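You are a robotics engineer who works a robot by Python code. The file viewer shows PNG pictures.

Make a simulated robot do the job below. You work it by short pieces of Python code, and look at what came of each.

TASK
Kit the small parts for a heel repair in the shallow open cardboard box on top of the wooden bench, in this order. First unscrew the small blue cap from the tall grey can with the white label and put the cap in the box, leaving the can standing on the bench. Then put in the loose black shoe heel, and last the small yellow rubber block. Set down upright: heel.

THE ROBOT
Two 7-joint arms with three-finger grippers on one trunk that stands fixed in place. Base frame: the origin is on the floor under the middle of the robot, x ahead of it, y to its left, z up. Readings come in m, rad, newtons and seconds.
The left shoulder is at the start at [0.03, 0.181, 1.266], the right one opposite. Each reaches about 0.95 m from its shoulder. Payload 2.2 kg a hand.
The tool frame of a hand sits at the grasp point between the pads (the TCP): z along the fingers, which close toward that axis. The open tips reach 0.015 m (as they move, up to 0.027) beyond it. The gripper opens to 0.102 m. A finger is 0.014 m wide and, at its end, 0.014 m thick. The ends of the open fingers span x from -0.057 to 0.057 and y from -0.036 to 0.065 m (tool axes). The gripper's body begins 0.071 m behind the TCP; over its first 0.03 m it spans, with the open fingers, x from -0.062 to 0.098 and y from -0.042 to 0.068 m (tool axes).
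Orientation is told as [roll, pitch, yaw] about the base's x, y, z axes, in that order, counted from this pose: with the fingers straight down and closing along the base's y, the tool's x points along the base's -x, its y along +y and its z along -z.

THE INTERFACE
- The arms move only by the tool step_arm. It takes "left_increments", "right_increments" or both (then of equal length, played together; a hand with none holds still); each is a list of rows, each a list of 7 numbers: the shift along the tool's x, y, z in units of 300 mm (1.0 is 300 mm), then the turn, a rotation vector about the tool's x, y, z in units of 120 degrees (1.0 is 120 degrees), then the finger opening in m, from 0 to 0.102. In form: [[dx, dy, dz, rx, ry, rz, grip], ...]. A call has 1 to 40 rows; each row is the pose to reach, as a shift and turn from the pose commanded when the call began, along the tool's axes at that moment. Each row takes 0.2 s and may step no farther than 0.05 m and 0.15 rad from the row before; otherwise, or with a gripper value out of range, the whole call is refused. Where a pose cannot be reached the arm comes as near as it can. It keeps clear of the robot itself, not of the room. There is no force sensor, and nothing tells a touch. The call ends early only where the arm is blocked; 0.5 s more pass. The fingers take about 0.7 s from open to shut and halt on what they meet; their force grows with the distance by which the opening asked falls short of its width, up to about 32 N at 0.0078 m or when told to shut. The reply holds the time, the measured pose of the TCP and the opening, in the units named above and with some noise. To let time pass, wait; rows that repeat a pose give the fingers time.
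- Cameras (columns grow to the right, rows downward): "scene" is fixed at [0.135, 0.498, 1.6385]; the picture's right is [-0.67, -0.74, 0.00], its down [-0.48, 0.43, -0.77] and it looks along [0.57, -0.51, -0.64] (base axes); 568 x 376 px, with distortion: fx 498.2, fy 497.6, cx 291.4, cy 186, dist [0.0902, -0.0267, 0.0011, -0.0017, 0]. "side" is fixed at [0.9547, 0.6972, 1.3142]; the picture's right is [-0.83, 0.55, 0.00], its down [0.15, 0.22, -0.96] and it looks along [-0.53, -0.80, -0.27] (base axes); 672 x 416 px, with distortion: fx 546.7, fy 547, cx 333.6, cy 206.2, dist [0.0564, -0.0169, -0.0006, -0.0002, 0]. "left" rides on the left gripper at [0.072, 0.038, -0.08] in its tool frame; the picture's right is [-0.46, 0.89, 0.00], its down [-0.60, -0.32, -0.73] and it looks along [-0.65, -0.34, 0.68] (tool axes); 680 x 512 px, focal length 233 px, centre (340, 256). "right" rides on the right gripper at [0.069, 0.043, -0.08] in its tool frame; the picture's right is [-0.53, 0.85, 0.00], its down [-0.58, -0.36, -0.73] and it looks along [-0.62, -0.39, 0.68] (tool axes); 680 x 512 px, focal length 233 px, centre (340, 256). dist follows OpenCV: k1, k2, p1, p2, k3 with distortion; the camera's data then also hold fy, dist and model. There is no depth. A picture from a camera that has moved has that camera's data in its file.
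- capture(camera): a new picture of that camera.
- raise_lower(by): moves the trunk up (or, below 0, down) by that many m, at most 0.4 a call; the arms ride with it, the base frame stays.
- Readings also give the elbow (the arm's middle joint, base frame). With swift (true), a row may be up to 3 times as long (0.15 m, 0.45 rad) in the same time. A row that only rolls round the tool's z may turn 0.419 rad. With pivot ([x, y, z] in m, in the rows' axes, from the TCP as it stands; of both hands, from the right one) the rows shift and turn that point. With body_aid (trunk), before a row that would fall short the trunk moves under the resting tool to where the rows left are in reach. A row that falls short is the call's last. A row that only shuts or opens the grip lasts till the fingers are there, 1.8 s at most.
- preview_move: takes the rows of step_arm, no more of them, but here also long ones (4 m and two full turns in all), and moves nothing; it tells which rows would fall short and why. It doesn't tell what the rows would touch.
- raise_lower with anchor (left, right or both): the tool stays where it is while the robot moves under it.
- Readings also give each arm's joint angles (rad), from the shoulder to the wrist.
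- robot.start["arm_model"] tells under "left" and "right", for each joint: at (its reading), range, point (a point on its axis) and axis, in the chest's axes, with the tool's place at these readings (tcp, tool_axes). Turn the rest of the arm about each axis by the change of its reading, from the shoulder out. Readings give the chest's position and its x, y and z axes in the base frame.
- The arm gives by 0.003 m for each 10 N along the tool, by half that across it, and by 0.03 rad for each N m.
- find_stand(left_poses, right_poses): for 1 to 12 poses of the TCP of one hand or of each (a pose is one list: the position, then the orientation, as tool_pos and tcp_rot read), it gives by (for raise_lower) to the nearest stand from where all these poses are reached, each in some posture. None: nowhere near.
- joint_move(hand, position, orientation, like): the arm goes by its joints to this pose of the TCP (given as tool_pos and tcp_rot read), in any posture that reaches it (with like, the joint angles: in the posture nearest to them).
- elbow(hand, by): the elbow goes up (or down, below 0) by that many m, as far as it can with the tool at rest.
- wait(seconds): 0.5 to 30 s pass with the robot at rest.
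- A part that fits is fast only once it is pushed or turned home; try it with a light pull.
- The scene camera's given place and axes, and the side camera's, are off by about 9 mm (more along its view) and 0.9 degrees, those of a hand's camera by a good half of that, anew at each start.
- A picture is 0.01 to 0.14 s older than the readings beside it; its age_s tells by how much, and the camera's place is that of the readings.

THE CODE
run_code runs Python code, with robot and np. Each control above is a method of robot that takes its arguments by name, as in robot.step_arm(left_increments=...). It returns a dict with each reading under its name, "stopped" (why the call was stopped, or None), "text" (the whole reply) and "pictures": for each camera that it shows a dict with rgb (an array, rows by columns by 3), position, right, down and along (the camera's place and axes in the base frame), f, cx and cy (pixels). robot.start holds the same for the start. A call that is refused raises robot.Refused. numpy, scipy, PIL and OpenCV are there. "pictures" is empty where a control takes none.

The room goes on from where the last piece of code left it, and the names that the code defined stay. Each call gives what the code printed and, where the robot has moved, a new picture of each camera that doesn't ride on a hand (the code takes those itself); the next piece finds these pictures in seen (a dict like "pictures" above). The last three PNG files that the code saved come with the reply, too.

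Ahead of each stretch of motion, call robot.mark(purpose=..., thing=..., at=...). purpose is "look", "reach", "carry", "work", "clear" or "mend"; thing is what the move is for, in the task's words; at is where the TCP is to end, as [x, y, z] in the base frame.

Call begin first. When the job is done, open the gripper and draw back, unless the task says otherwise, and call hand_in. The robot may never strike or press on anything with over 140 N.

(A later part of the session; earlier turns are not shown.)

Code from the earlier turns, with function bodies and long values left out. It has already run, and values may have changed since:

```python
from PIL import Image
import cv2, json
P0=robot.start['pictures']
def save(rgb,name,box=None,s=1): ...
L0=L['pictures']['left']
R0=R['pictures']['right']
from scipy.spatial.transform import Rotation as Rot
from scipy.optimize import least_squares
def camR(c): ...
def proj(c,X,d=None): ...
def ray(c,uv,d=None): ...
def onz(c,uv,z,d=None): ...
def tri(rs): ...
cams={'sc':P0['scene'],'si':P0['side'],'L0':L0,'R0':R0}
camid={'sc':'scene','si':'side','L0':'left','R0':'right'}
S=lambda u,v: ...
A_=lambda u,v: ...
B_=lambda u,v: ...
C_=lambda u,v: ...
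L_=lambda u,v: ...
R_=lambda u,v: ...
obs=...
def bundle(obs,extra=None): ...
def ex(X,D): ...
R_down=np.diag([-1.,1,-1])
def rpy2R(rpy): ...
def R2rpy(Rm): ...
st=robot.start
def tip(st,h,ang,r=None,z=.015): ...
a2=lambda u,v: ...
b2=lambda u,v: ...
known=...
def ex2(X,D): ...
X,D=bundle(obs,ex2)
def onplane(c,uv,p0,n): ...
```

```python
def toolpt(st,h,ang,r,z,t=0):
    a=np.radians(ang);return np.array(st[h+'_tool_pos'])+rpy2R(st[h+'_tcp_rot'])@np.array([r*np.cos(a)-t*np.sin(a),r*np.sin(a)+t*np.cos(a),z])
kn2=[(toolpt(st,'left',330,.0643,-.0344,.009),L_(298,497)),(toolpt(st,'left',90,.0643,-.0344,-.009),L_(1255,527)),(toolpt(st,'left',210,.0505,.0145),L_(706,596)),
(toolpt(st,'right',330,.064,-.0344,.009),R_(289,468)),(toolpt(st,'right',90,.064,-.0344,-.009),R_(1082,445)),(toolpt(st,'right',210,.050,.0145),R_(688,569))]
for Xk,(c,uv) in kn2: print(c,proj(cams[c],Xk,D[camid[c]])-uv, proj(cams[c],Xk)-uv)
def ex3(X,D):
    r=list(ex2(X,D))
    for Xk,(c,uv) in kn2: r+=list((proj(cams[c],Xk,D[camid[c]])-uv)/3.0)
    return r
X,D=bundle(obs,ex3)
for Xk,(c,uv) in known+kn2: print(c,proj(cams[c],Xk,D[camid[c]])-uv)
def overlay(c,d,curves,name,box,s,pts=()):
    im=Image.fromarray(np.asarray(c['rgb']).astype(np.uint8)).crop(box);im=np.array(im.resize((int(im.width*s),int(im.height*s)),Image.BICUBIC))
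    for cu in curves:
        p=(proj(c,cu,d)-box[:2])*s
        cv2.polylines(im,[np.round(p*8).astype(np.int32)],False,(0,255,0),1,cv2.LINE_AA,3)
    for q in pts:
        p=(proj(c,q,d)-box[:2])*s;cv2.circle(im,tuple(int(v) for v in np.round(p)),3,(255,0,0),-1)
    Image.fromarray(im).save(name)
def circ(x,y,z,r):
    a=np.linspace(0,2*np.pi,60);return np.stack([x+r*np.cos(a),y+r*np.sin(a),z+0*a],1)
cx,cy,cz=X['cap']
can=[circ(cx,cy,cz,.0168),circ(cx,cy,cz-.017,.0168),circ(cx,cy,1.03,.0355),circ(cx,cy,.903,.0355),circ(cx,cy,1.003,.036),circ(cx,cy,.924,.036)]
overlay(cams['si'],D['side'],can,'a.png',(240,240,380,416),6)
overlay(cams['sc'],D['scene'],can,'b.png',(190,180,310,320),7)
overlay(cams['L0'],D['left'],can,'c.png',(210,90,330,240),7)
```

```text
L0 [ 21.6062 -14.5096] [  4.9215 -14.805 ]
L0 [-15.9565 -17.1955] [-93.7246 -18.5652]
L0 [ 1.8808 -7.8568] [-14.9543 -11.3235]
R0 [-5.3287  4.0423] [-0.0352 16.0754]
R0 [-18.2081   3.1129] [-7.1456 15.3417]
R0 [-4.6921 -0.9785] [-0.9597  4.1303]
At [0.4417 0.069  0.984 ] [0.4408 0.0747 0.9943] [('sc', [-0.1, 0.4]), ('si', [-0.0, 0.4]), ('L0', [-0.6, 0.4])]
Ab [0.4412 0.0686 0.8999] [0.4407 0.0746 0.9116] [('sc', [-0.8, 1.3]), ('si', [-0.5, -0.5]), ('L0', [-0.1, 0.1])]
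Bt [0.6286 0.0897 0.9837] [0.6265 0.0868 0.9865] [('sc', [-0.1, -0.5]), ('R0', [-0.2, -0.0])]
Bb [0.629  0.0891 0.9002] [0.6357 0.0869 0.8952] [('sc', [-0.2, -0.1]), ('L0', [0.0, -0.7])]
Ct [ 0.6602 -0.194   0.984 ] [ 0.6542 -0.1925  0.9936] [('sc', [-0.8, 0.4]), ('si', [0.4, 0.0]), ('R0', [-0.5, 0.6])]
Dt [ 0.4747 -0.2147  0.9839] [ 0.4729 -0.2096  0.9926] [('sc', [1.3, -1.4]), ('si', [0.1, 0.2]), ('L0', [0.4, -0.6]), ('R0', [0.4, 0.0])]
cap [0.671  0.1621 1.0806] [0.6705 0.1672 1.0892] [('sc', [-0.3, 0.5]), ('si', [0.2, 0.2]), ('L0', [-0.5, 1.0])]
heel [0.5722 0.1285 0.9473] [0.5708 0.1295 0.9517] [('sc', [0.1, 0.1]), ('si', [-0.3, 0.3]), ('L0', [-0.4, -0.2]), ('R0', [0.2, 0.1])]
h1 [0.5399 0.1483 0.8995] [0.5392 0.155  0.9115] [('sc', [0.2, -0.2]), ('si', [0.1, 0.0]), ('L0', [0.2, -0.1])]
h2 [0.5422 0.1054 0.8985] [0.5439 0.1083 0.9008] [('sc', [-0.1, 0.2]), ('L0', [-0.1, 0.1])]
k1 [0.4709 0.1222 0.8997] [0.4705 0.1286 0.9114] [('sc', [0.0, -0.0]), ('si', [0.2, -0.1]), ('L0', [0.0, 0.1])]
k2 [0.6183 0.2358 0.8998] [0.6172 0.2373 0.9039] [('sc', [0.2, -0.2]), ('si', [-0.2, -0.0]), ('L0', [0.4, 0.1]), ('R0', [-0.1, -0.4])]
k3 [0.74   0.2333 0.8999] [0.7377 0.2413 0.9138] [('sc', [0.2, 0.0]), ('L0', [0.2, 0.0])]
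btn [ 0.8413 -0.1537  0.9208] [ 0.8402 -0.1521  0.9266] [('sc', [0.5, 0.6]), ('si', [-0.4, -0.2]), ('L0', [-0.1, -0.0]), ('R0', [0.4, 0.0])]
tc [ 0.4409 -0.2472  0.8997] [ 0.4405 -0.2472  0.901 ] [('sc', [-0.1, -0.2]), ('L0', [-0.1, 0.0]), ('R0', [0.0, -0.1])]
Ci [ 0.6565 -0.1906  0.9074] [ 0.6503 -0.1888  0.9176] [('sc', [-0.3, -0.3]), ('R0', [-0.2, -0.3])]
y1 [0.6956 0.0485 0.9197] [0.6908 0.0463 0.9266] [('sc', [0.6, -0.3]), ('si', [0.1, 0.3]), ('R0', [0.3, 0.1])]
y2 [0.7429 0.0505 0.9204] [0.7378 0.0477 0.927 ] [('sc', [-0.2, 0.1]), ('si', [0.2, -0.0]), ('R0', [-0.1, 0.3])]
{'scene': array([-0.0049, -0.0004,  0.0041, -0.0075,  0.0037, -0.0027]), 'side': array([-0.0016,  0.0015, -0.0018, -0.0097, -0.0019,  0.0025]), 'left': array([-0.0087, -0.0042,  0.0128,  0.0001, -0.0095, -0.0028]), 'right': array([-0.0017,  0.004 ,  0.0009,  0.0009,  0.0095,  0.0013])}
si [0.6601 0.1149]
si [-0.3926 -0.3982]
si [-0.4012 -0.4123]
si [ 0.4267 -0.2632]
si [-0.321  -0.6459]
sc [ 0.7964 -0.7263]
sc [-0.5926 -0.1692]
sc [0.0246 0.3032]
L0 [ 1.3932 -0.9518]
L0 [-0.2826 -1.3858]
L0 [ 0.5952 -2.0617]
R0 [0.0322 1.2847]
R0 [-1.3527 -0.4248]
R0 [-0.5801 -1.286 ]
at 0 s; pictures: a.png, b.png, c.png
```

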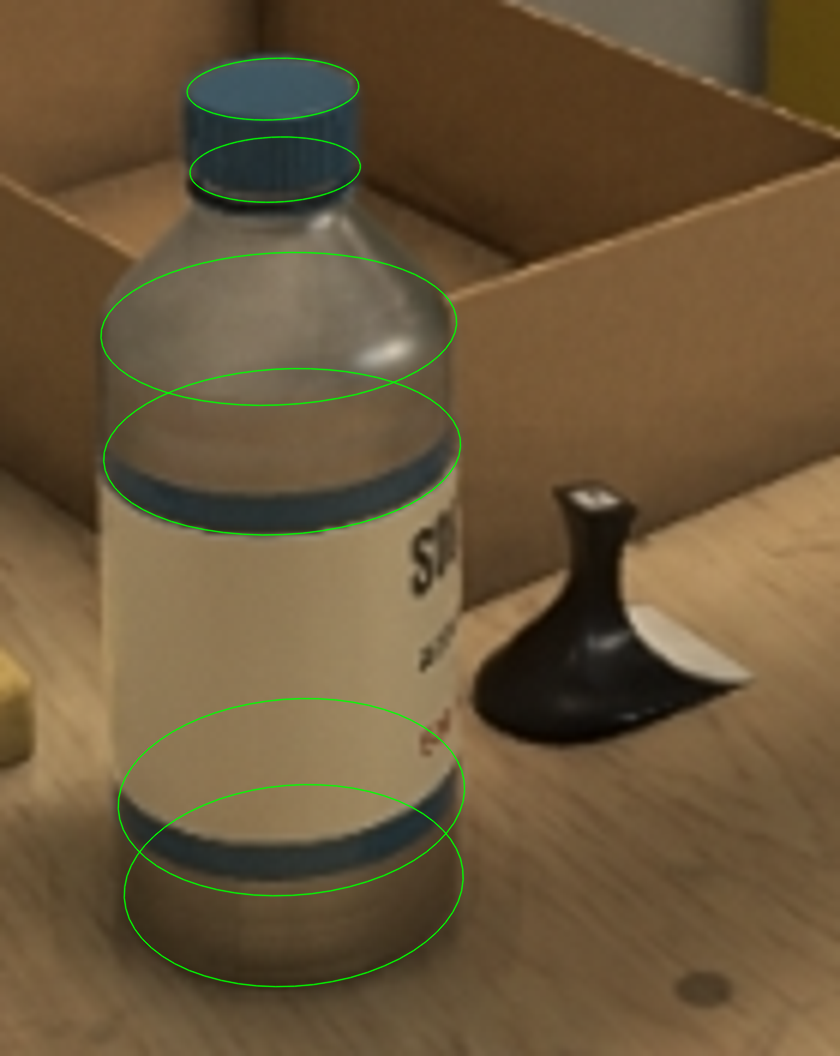

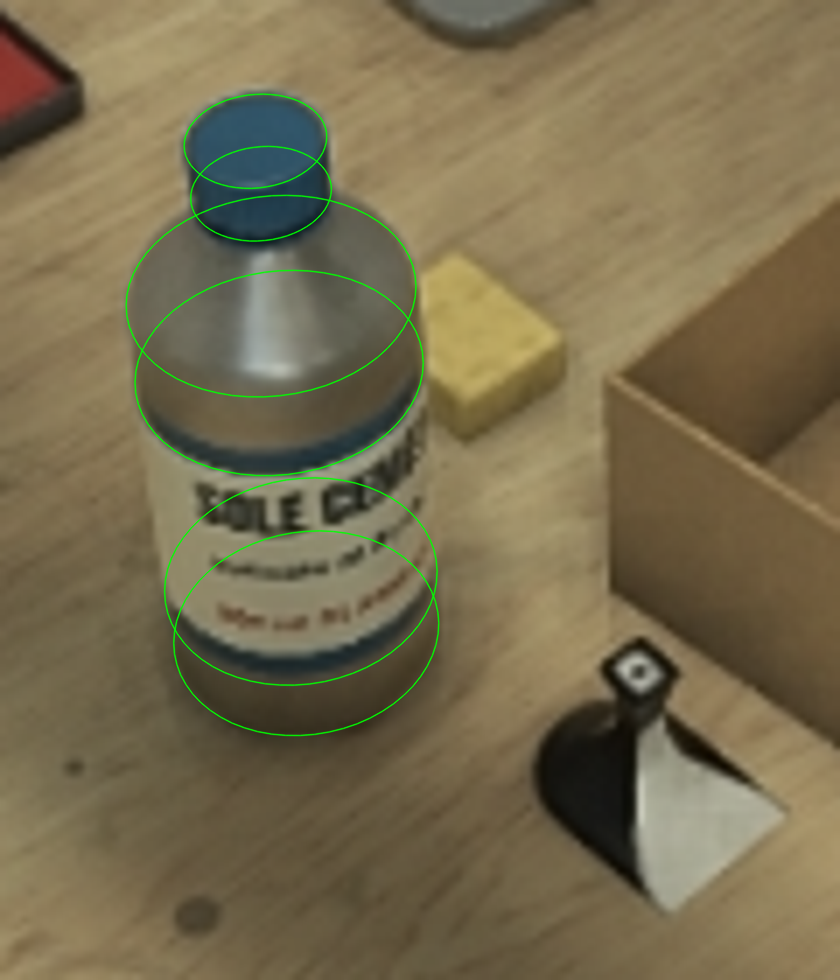

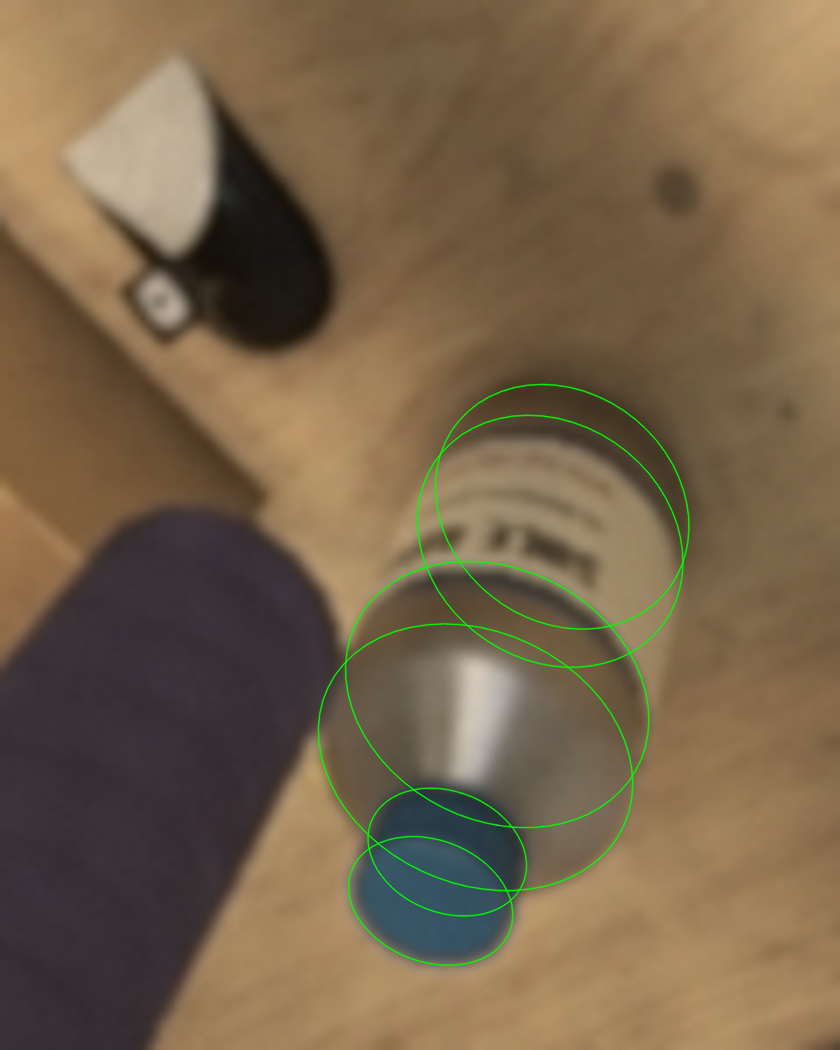

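```python
AM=robot.start['arm_model']
def fk(h,q,chest=None,full=False):
    m=AM[h];Rm=np.eye(3);t=np.zeros(3);pts=[]
    for i in range(7):
        a=np.array(m['axis'][i]);a/=np.linalg.norm(a);p=np.array(m['point'][i]);pts.append(Rm@p+t)
        Ri=Rot.from_rotvec(a*(q[i]-m['at'][i])).as_matrix()
        t=t+Rm@(p-Ri@p);Rm=Rm@Ri
    C=np.array(st['chest axes']).T;cp=np.array(st['chest position']) if chest is None else chest
    P=C@(Rm@np.array(m['tcp'])+t)+cp;Q=C@Rm@np.array(m['tool_axes']).T
    if full: return P,Q,[C@p+cp for p in pts]
    return P,Q
def ik(h,P,Q,q0):
    lo,hi=np.array(AM[h]['range']).T.copy();lo[6]=-7;hi[6]=7
    def f(q):
        p,r=fk(h,q);return np.r_[(p-P)*100,Rot.from_matrix(r.T@Q).as_rotvec()*20,(q-q0)*0.05]
    s=least_squares(f,np.clip(q0,lo+1e-3,hi-1e-3),bounds=(lo,hi));return s.x,np.linalg.norm(s.fun[:6])
for h in('left','right'): print(fk(h,st[h+'_joint angles']))
def holdR(psi,th,low):
    psi,th=np.radians([psi,th]);z=np.array([np.sin(th)*np.cos(psi),np.sin(th)*np.sin(psi),-np.cos(th)])
    d=np.array([-np.cos(th)*np.cos(psi),-np.cos(th)*np.sin(psi),-np.sin(th)]);e=np.cross(z,d);a=np.radians(low)
    x=d*np.cos(a)-e*np.sin(a);y=np.cross(z,x);return np.array([x,y,z]).T
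def Rz(a): return Rot.from_rotvec([0,0,a]).as_matrix()
CAN=np.array([.6712,.162])
def hand_pts(o):
    pts=[];rk=o/2+.014;al=np.arcsin((rk-.028)/.06);zk=-.082+.06*np.cos(al)
    for a in np.radians([90,210,330]):
        e=np.array([np.cos(a),np.sin(a),0]);k=np.array([0,0,1.])
        for s in np.linspace(0,1,8): pts.append([*(e*(o/2+.007)+k*(zk+.005+s*.038)),.0075])
        pts.append([*(e*rk+k*zk),.010])
        for s in np.linspace(0,1,8): pts.append([*(e*(.028+s*(rk-.028))+k*(-.082+s*(zk+.082))),.008])
    for a in np.linspace(0,2*np.pi,24,endpoint=False):
        for z in np.linspace(-.079,-.125,5): pts.append([.039*np.cos(a),.039*np.sin(a),z,.004])
    for ang,rs,zs,w in((150,(.045,.059),(-.084,-.1,-.116),.012),(30,(.082,.092,.1),(-.083,-.095,-.105),.009)):
        a=np.radians(ang)
        for r in rs:
            for z in zs:
                for t in(-w,0,w): pts.append([r*np.cos(a)-t*np.sin(a),r*np.sin(a)+t*np.cos(a),z,.004])
    pts.append([0,0,-.19,.045]);pts.append([0,0,-.2285,.055])
    return np.array(pts)
def hand_w(P,Q,o):
    H=hand_pts(o);return H[:,:3]@Q.T+P,H[:,3]
BOX=np.array([X[k][:2] for k in('At','Bt','Ct','Dt')])
def d_box(W,r):
    best=9
    for i in range(4):
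        a,b=BOX[i],BOX[(i+1)%4];t=np.clip((W[:,:2]-a)@(b-a)/((b-a)@(b-a)),0,1);dh=np.linalg.norm(W[:,:2]-a-t[:,None]*(b-a),axis=1)
        best=min(best,(np.hypot(dh,np.maximum(W[:,2]-.984,0))-r).min())
    return best
def d_cyl(W,r,c,R_,ztop): return (np.hypot(np.maximum(np.linalg.norm(W[:,:2]-c,axis=1)-R_,0),np.maximum(W[:,2]-ztop,0))-r).min()
def d_hands(a,b): return (np.linalg.norm(a[0][:,None]-b[0][None],axis=2)-a[1][:,None]-b[1][None]).min()
for psi,low in((88,90),(88,330),(80,90),(20,90),(10,90),(20,330),(0,330)):
  for z in(.985,.995):
    Q=holdR(psi,48,low);u=np.array([np.cos(np.radians(psi)),np.sin(np.radians(psi))]);P=np.r_[CAN-.024*u,z]
    W,r=hand_w(P,Q,.102);hr=hand_w(P,Q,.086)
    dl=min(d_hands(hr,hand_w(np.r_[CAN,1.0915],Rz(a)@R_down,.034)) for a in np.linspace(0,6.28,36))
    q=np.array(st['right_joint angles']);yaw=np.radians(psi+(90 if low==90 else -30));T=Q@(Rz(yaw)@R_down).T
    for s in np.linspace(.1,1,10):
        q,e=ik('right',st['right_tool_pos']+s*(P-st['right_tool_pos']),Rot.from_rotvec(Rot.from_matrix(T).as_rotvec()*s).as_matrix()@Rz(yaw*s)@R_down,q)
    print(psi,low,z,'box %.3f heel %.3f left %.3f'%(d_box(W,r),d_cyl(W,r,X['heel'][:2],.01,.948),dl),q.round(2),round(e,3))
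print(ik('left',np.r_[CAN,1.0915],R_down,np.array(st['left_joint angles'])))
```

```text
(array([0.5986, 0.3243, 1.2858]), array([[-1.    , -0.0004,  0.0013],
       [-0.0004,  1.    , -0.0012],
       [-0.0013, -0.0012, -1.    ]]))
(array([ 0.4682, -0.1473,  1.2364]), array([[-1.    ,  0.0005,  0.0013],
       [ 0.0005,  1.    , -0.0001],
       [-0.0013, -0.0001, -1.    ]]))
88 90 0.985 box 0.026 heel 0.066 left 0.021 [-0.15  1.29  0.1   0.96  0.69  0.81 -3.45] 0.0
88 90 0.995 box 0.027 heel 0.074 left 0.021 [-0.16  1.28  0.1   0.97  0.69  0.81 -3.44] 0.0
88 330 0.985 box 0.027 heel 0.066 left 0.012 [-0.15  1.31  0.07  0.98  0.69  0.8  -1.36] 0.0
88 330 0.995 box 0.027 heel 0.074 left 0.010 [-0.16  1.29  0.07  0.99  0.69  0.81 -1.35] 0.0
80 90 0.985 box 0.014 heel 0.070 left 0.021 [-0.16  1.18  0.22  1.04  0.81  0.64 -3.47] 0.0
80 90 0.995 box 0.014 heel 0.074 left 0.021 [-0.17  1.16  0.21  1.06  0.8   0.64 -3.46] 0.0
20 90 0.985 box 0.029 heel 0.002 left 0.021 [-0.44  0.8   0.86  1.01 -2.27  0.39  0.57] 0.0
20 90 0.995 box 0.035 heel 0.012 left 0.021 [-0.45  0.79  0.84  1.04 -2.25  0.39  0.56] 0.0
10 90 0.985 box 0.017 heel 0.005 left 0.021 [-0.5   0.97  0.56  1.21 -2.13  0.55  0.63] 0.0
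10 90 0.995 box 0.027 heel 0.014 left 0.021 [-0.51  0.95  0.55  1.23 -2.11  0.55  0.61] 0.0
20 330 0.985 box 0.033 heel 0.002 left 0.012 [-0.44  0.67  1.25  0.61 -1.94  0.31  2.31] 0.0
20 330 0.995 box 0.035 heel 0.012 left 0.010 [-0.45  0.65  1.23  0.65 -1.92  0.32  2.3 ] 0.0
0 330 0.985 box 0.040 heel 0.017 left 0.012 [-0.56  0.97  0.68  1.03 -1.86  0.66  2.62] 0.0
0 330 0.995 box 0.047 heel 0.022 left 0.010 [-0.56  0.95  0.66  1.05 -1.84  0.66  2.61] 0.0
(array([-0.0568,  0.9111,  0.0781,  1.1101, -0.3951,  1.0965,  0.2487]), np.float64(6.535415238346423e-05))
at 0 s; pictures: none, as the robot has not moved
```

```python
from scipy.interpolate import CubicSpline, PchipInterpolator
cmd={'left':[np.array([.604,.325,1.283]),R_down.copy(),.10],'right':[np.array([.4734,-.1463,1.2348]),R_down.copy(),.10]}
def rows_of(h,path,base=None):
    P0_,Q0,_=base or cmd[h];out=[];prev=np.zeros(3)
    for P,Q,o in path:
        rv=Rot.from_matrix(Q0.T@Q).as_rotvec();n=np.linalg.norm(rv)
        if n>1e-6:
            c=[rv*(n+k*2*np.pi)/n for k in(0,-1,1)];rv=min(c,key=lambda v:np.linalg.norm(v-prev))
        prev=rv
        out.append([*(Q0.T@(P-P0_)/.3).tolist(),*(rv/np.radians(120)).tolist(),float(np.clip(o,0,.102))])
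    return out
def ease(n,a=.25):
    t=np.linspace(0,1,1001);v=np.clip(np.minimum(t,1-t)/a,0,1)+.12;s=np.cumsum(v);s=(s-s[0])/(s[-1]-s[0]);return np.interp(np.arange(1,n+1)/n,t,s)
def curve(pts,s,knots=None):
    pts=np.array(pts,float)
    if knots is None:
        k=np.r_[0,np.cumsum(np.linalg.norm(np.diff(pts,axis=0),axis=1))];knots=k/k[-1]
    return PchipInterpolator(knots,pts)(s)
def steps(h,path,base=None):
    pp=[base or cmd[h]]+list(path)
    return max(np.linalg.norm(a[0]-b[0]) for a,b in zip(pp,pp[1:])),max(Rot.from_matrix(a[1].T@b[1]).magnitude() for a,b in zip(pp,pp[1:]))
def brief(r):
    print('stopped',r['stopped'],'t',r['t'])
    for h in('left','right'):
        print(h,r[h+'_tool_pos'],r[h+'_tcp_rot'],r[h+'_opening'],r[h+'_joint angles'],'err',np.array(r[h+'_tool_pos'])-cmd[h][0],Rot.from_matrix(rpy2R(r[h+'_tcp_rot'])@cmd[h][1].T).as_rotvec())
    print('chest',r['chest position'])
def go(left=None,right=None,**kw):
    global last
    a={}
    if left is not None: a['left_increments']=rows_of('left',left)
    if right is not None: a['right_increments']=rows_of('right',right)
    last=robot.step_arm(**a,**kw)
    if left is not None: cmd['left']=list(left[-1])
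    if right is not None: cmd['right']=list(right[-1])
    brief(last)
    if last['stopped'] or 'short' in last['text']: print(last['text'])
    return last
def pre(left=None,right=None):
    a={}
    if left is not None: a['left_increments']=rows_of('left',left)
    if right is not None: a['right_increments']=rows_of('right',right)
    print(robot.preview_move(**a)['text'])
PSI,TH=89,50
QH=holdR(PSI,TH,90);u=np.array([np.cos(np.radians(PSI)),np.sin(np.radians(PSI))]);PH=np.r_[CAN-.0255*u,.993]
PH0=PH-.06*QH[:,2]
N=28;s=ease(N,.2)
yawR=np.radians(PSI+90-360);Tv=Rot.from_matrix(QH@(Rz(yawR)@R_down).T).as_rotvec()
pr=curve([cmd['right'][0],[.60,-.03,1.17],PH-.12*QH[:,2]+[-.005,0,.012],PH0],s,[0,.45,.8,1])
pathR=[(p,Rot.from_rotvec(Tv*t).as_matrix()@Rz(yawR*t)@R_down,.102) for p,t in zip(pr,s)]
YL0=-3.1
pl=curve([cmd['left'][0],[.655,.215,1.235],[*CAN,1.14]],s,[0,.6,1])
pathL=[(p,Rz(YL0*t)@R_down,.10+(.052-.10)*t) for p,t in zip(pl,s)]
print(steps('left',pathL),steps('right',pathR))
for a,b in zip(pathL,pathR):
    hr=hand_w(*b);hl=hand_w(*a);print(b[0],'box %.3f can %.3f hands %.3f'%(d_box(*hr),d_cyl(*hr,CAN,.036,1.05),d_hands(hl,hr)))
pre(pathL,pathR)
ext=[(PH,QH,.102),(PH,QH,.085),(PH,QH,.085),(PH,QH,.085)]
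extL=[pathL[-1],pathL[-1],(np.r_[CAN,1.0915],pathL[-1][1],.05),(np.r_[CAN,1.0915],pathL[-1][1],.034)]
tw=[(np.r_[CAN,1.0915],Rz(YL0+a)@R_down,.034) for a in np.linspace(.7,5.7,8)]
pre(pathL+extL+tw,pathR+ext+[ext[-1]]*8)
```

```text
(np.float64(0.012883173888412508), 0.13478260869565295) (np.float64(0.018237133381030484), 0.14248614316291677)
[ 0.4762 -0.144   1.2341] box 0.235 can 0.322 hands 0.362
[ 0.4812 -0.1397  1.2327] box 0.235 can 0.315 hands 0.356
[ 0.4885 -0.1335  1.2306] box 0.232 can 0.305 hands 0.349
[ 0.4978 -0.1255  1.2276] box 0.228 can 0.292 hands 0.341
[ 0.5092 -0.1156  1.2235] box 0.223 can 0.277 hands 0.321
[ 0.5221 -0.1042  1.2182] box 0.218 can 0.261 hands 0.295
[ 0.535  -0.0928  1.2123] box 0.213 can 0.246 hands 0.272
[ 0.5474 -0.0815  1.2059] box 0.207 can 0.232 hands 0.239
[ 0.5593 -0.0704  1.1991] box 0.201 can 0.220 hands 0.210
[ 0.5706 -0.0596  1.1919] box 0.193 can 0.208 hands 0.187
[ 0.5815 -0.049   1.1844] box 0.182 can 0.197 hands 0.169
[ 0.5918 -0.0385  1.1767] box 0.172 can 0.187 hands 0.155
[ 0.6016 -0.0284  1.1687] box 0.163 can 0.177 hands 0.147
[ 0.6115 -0.0186  1.1598] box 0.152 can 0.166 hands 0.146
[ 0.6216 -0.0091  1.1497] box 0.141 can 0.148 hands 0.144
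[0.6315 0.     1.1389] box 0.130 can 0.131 hands 0.131
[0.6409 0.009  1.1274] box 0.119 can 0.115 hands 0.123
[0.6492 0.0179 1.1156] box 0.109 can 0.100 hands 0.118
[0.6562 0.027  1.1038] box 0.099 can 0.086 hands 0.104
[0.6614 0.0362 1.0921] box 0.090 can 0.074 hands 0.088
[0.6644 0.0457 1.0809] box 0.077 can 0.062 hands 0.076
[0.6663 0.0554 1.0699] box 0.064 can 0.051 hands 0.067
[0.6679 0.065  1.0593] box 0.053 can 0.041 hands 0.063
[0.669  0.0733 1.0502] box 0.044 can 0.033 hands 0.061
[0.6696 0.08   1.0429] box 0.037 can 0.028 hands 0.062
[0.6699 0.0851 1.0374] box 0.033 can 0.026 hands 0.062
[0.6699 0.0887 1.0336] box 0.031 can 0.025 hands 0.063
[0.67   0.0905 1.0316] box 0.028 can 0.025 hands 0.063
every row is in reach
every row is in reach
at 0 s; pictures: scene, side
```

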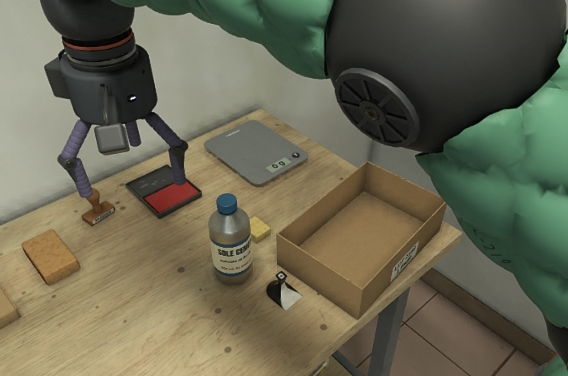

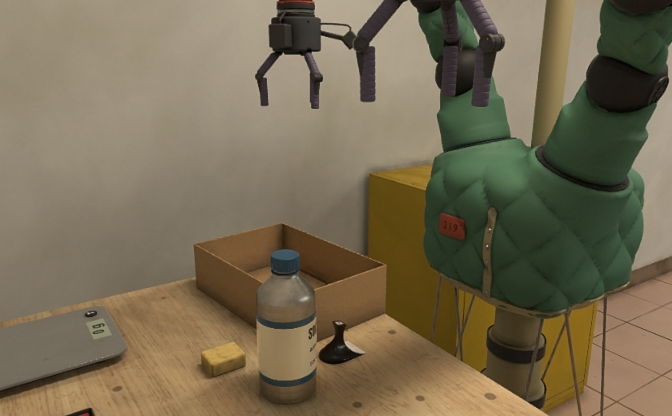

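```python
robot.mark(purpose='reach',thing='tall grey can (right hand) and its small blue cap (left hand)',at=PH.tolist())
r=go(pathL,pathR)
st1=r
def snap(n,which=('left','right','scene','side')):
    for k in which:
        c=robot.capture(camera=k)['pictures'][k];cams[k+n]=c;camid[k+n]=k
snap('1')
cx,cy=CAN;cz=1.0808
def canm(cx,cy,cz=1.0808,dz=0): return [circ(cx,cy,cz+dz,.017),circ(cx,cy,cz+dz-.0165,.017),circ(cx,cy,1.0035,.0362),circ(cx,cy,.9275,.0362)]
overlay(cams['left1'],D['left'],canm(*CAN),'a.png',(140,0,560,400),2.5)
overlay(cams['right1'],D['right'],canm(*CAN),'b.png',(0,0,680,512),2)
```

```text
stopped None t 7.3
left [0.6696, 0.1618, 1.1413] [0.001, -0.004, -3.099] 0.0503 [-0.087, 0.845, 0.051, 1.126, -0.379, 1.18, -2.855] err [-0.0016 -0.0002  0.0013] [-0.0012  0.004   0.001 ]
right [0.6686, 0.0904, 1.0322] [-0.87, -0.002, 3.126] 0.0995 [-0.098, 1.147, 0.082, 1.115, 0.707, 0.86, 2.763] err [-0.0014 -0.0001  0.0006] [-0.0026  0.002   0.0019]
chest [0.0058, 0.0009, 1.2633]
at 7 s; pictures: scene, side, a.png, b.png
```

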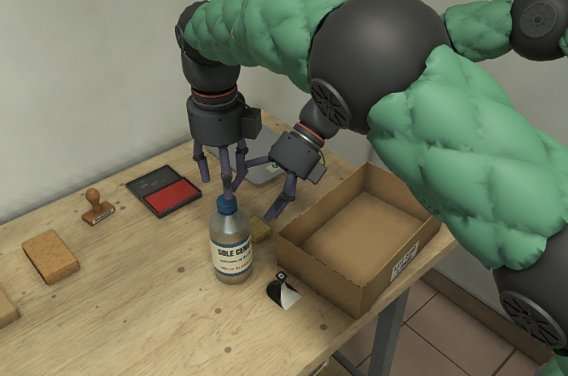

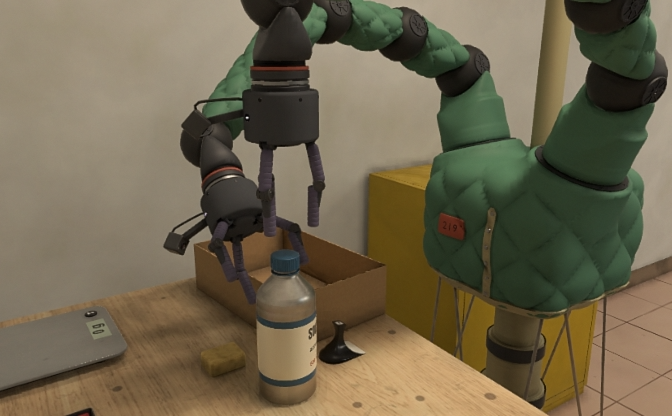

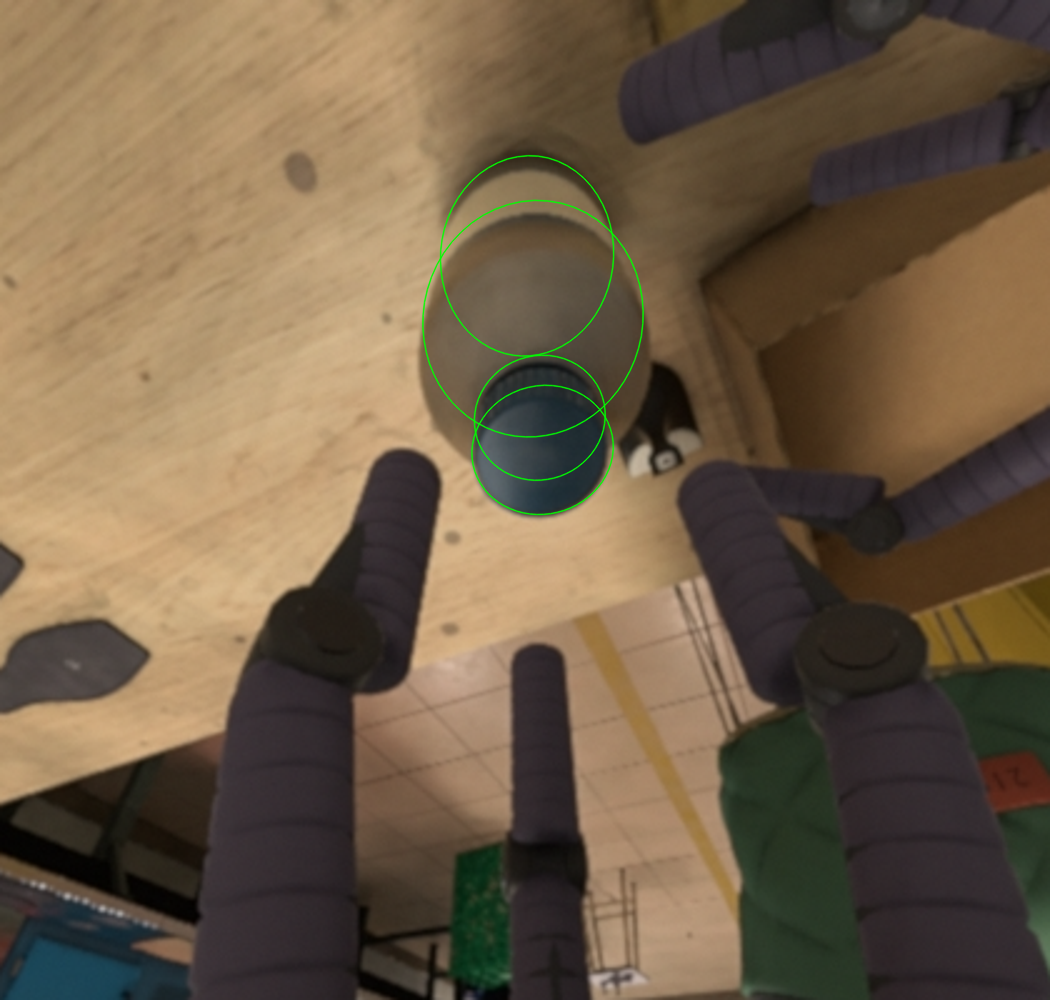

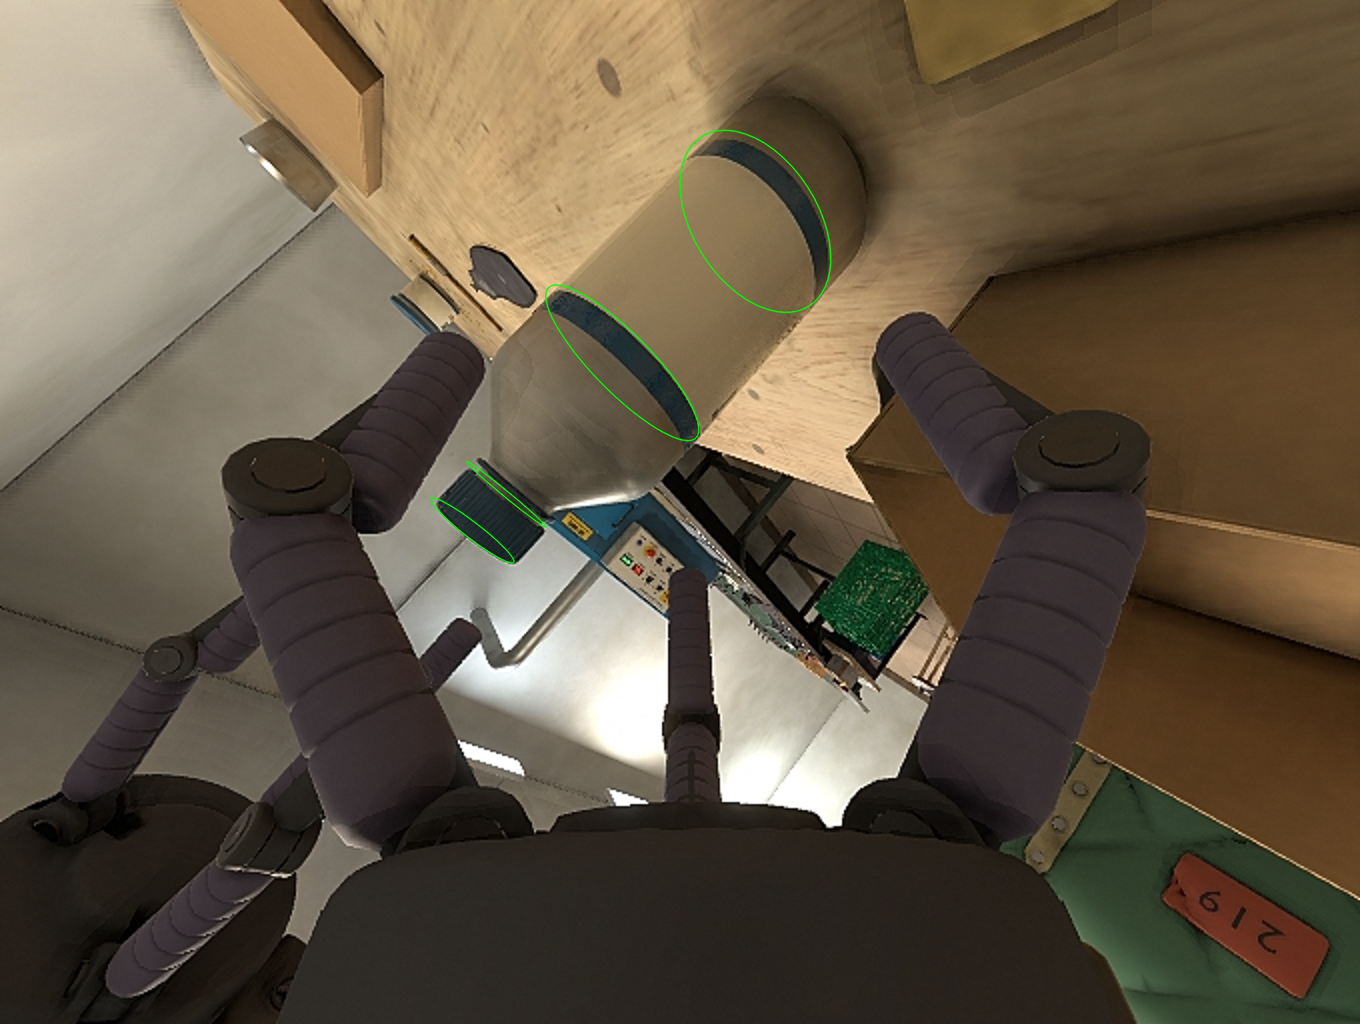

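```python
CAN=np.array([.6703,.1623])
PH=np.r_[CAN-.0255*u,.9925]+[.0013,0,0]
def line(h,P,n,Q=None,o=None,base=None,a=.3):
    P0_,Q0,o0=base or cmd[h];Q=Q0 if Q is None else Q;o=o0 if o is None else o
    rv=Rot.from_matrix(Q@Q0.T).as_rotvec()
    return [(P0_+t*(np.array(P)-P0_),Rot.from_rotvec(rv*t).as_matrix()@Q0,o0+t*(o-o0)) for t in ease(n,a)]
p=line('right',PH,7)
print([round(d_box(*hand_w(*a)),3) for a in p])
robot.mark(purpose='reach',thing='tall grey can',at=PH.tolist())
p+=[(PH,QH,.07)]
r=go(right=p)
snap('2')
overlay(cams['left2'],D['left'],canm(*CAN),'a.png',(140,0,560,400),2.5)
overlay(cams['right2'],D['right'],canm(*CAN),'b.png',(0,0,680,512),2)
overlay(cams['side2'],D['side'],canm(*CAN),'c.png',(200,190,380,416),5)
```

```text
[np.float64(0.027), np.float64(0.026), np.float64(0.025), np.float64(0.026), np.float64(0.027), np.float64(0.028), np.float64(0.029)]
stopped None t 14.1
left [0.6693, 0.1618, 1.1414] [0.001, -0.004, -3.099] 0.0503 [-0.089, 0.845, 0.051, 1.127, -0.379, 1.18, -2.855] err [-0.0019 -0.0002  0.0014] [-0.0012  0.004   0.001 ]
right [0.6698, 0.1366, 0.9925] [-0.873, -0.003, 3.124] 0.0809 [-0.145, 1.274, 0.08, 1.011, 0.731, 0.824, 2.779] err [-0.0014 -0.0002  0.    ] [ 0.0004  0.003  -0.0001]
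chest [0.0056, 0.0009, 1.2633]
at 15 s; pictures: scene, side, a.png, b.png, c.png
```

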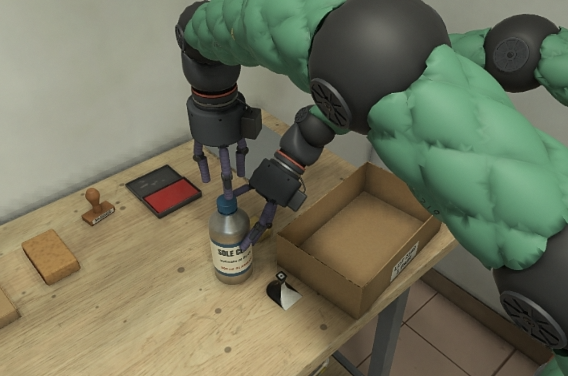

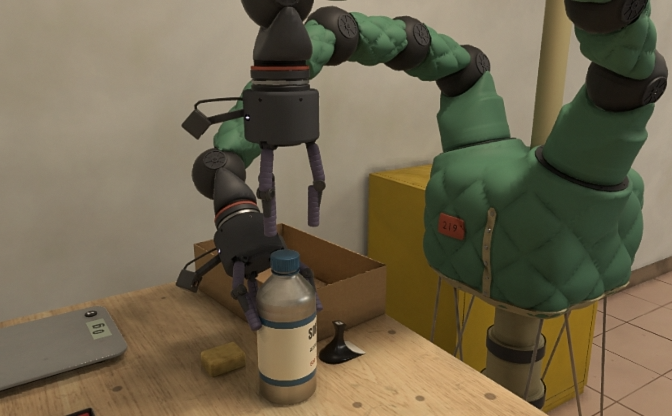

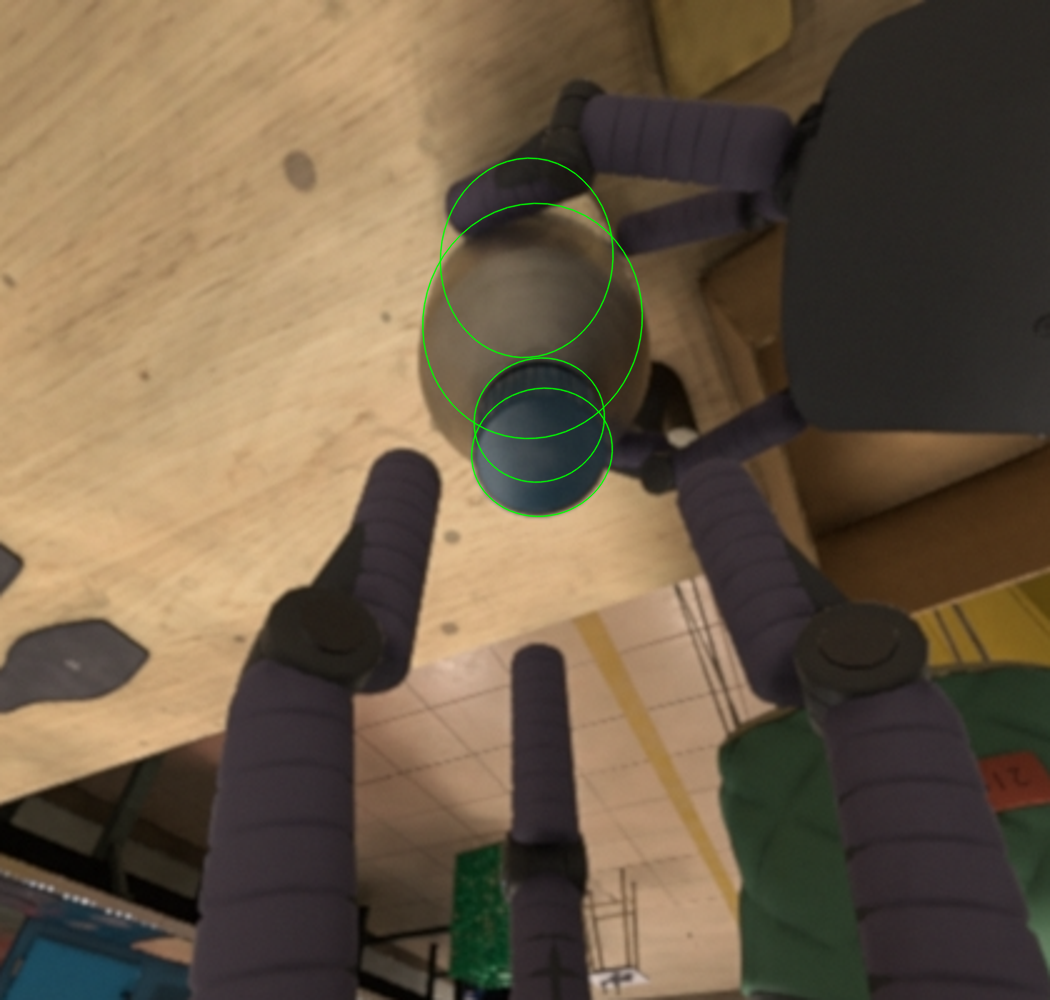

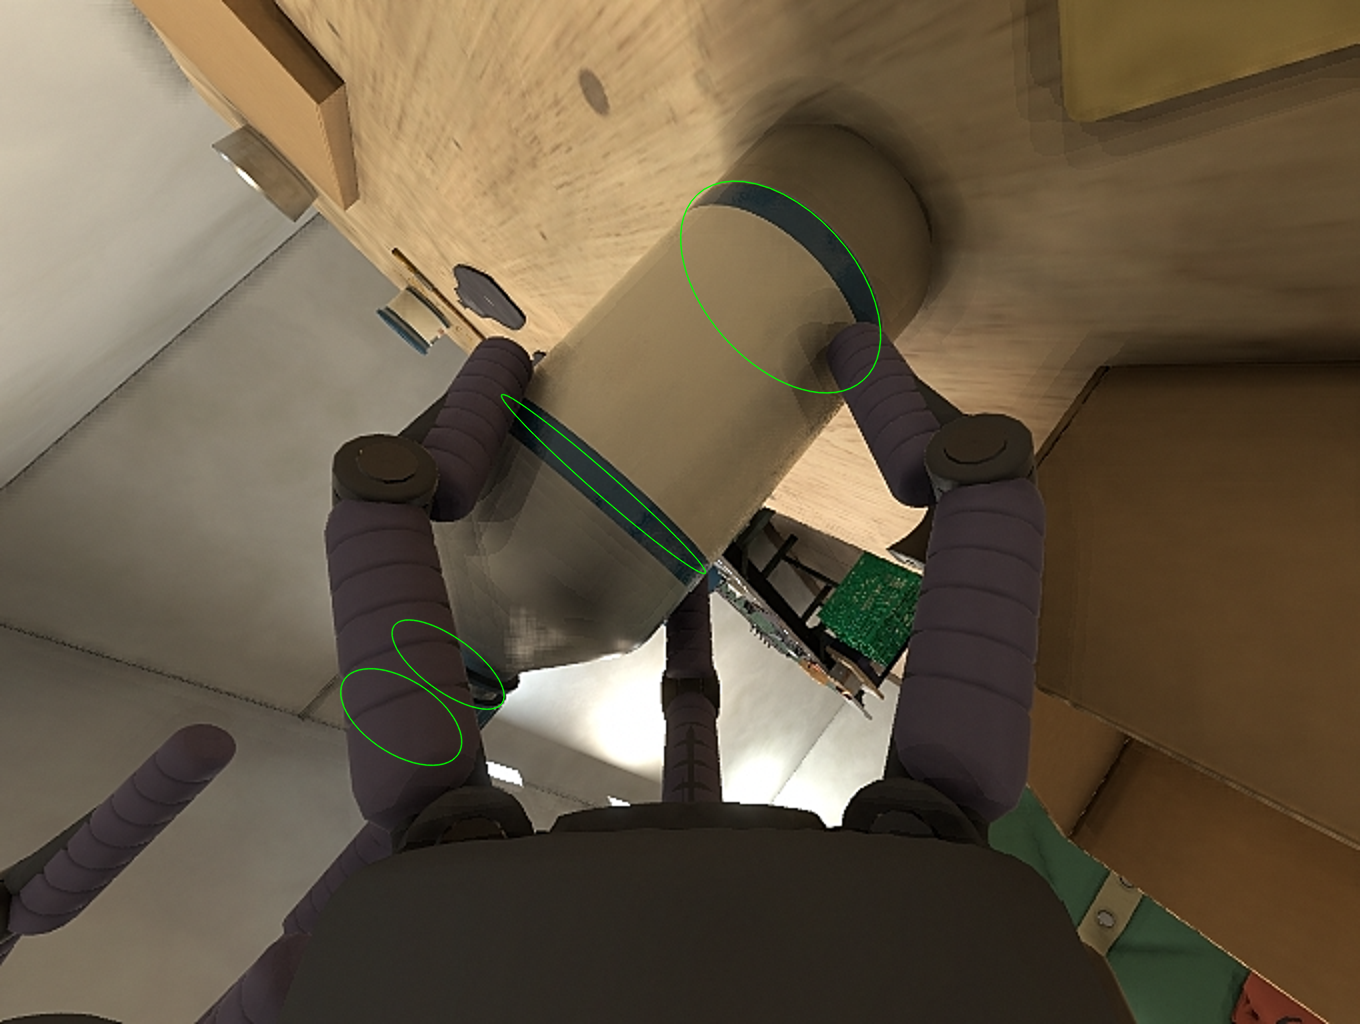

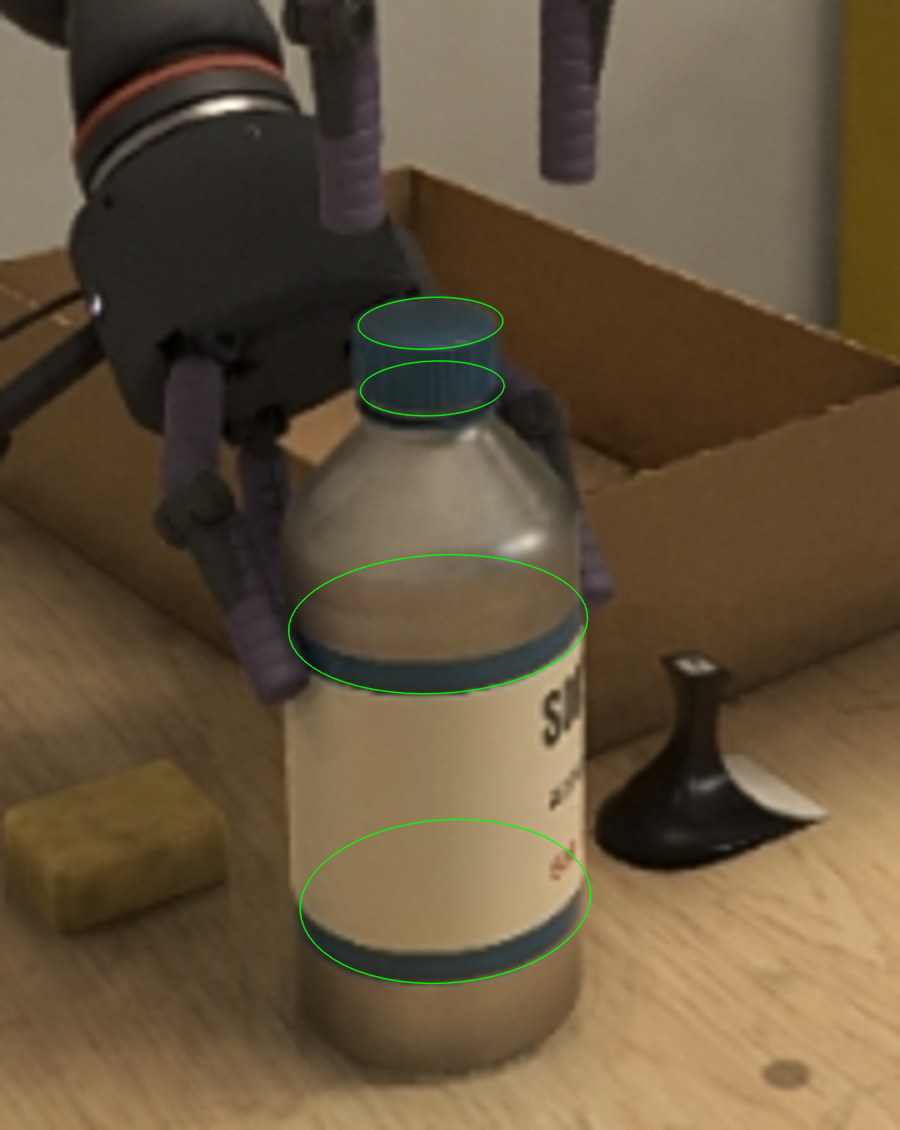

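```python
PC=np.array([.6722,.1624,1.0903])
p=line('left',PC,6,o=.048)
print([round(d_hands(hand_w(*a),hand_w(PH,QH,.082)),3) for a in p])
robot.mark(purpose='reach',thing='small blue cap',at=PC.tolist())
p+=[(PC,p[-1][1],.02)]
r=go(left=p)
snap('3')
overlay(cams['left3'],D['left'],canm(*CAN)[:2],'a.png',(140,50,560,450),2.5)
save(cams['side3']['rgb'],'c.png',(220,190,360,330),7)
```

```text
[np.float64(0.04), np.float64(0.032), np.float64(0.025), np.float64(0.02), np.float64(0.019), np.float64(0.019)]
stopped None t 17.3
left [0.6708, 0.1627, 1.0919] [0.002, -0.002, -3.1] 0.0303 [-0.061, 0.881, 0.089, 1.138, -0.396, 1.086, -2.843] err [-0.0014  0.0003  0.0016] [-0.0021  0.0019  0.    ]
right [0.6697, 0.1367, 0.9925] [-0.873, -0.003, 3.124] 0.0809 [-0.145, 1.274, 0.08, 1.011, 0.731, 0.824, 2.779] err [-0.0015 -0.0001  0.    ] [ 0.0004  0.003  -0.0001]
chest [0.0055, 0.0011, 1.2633]
at 18 s; pictures: scene, side, a.png, c.png
```

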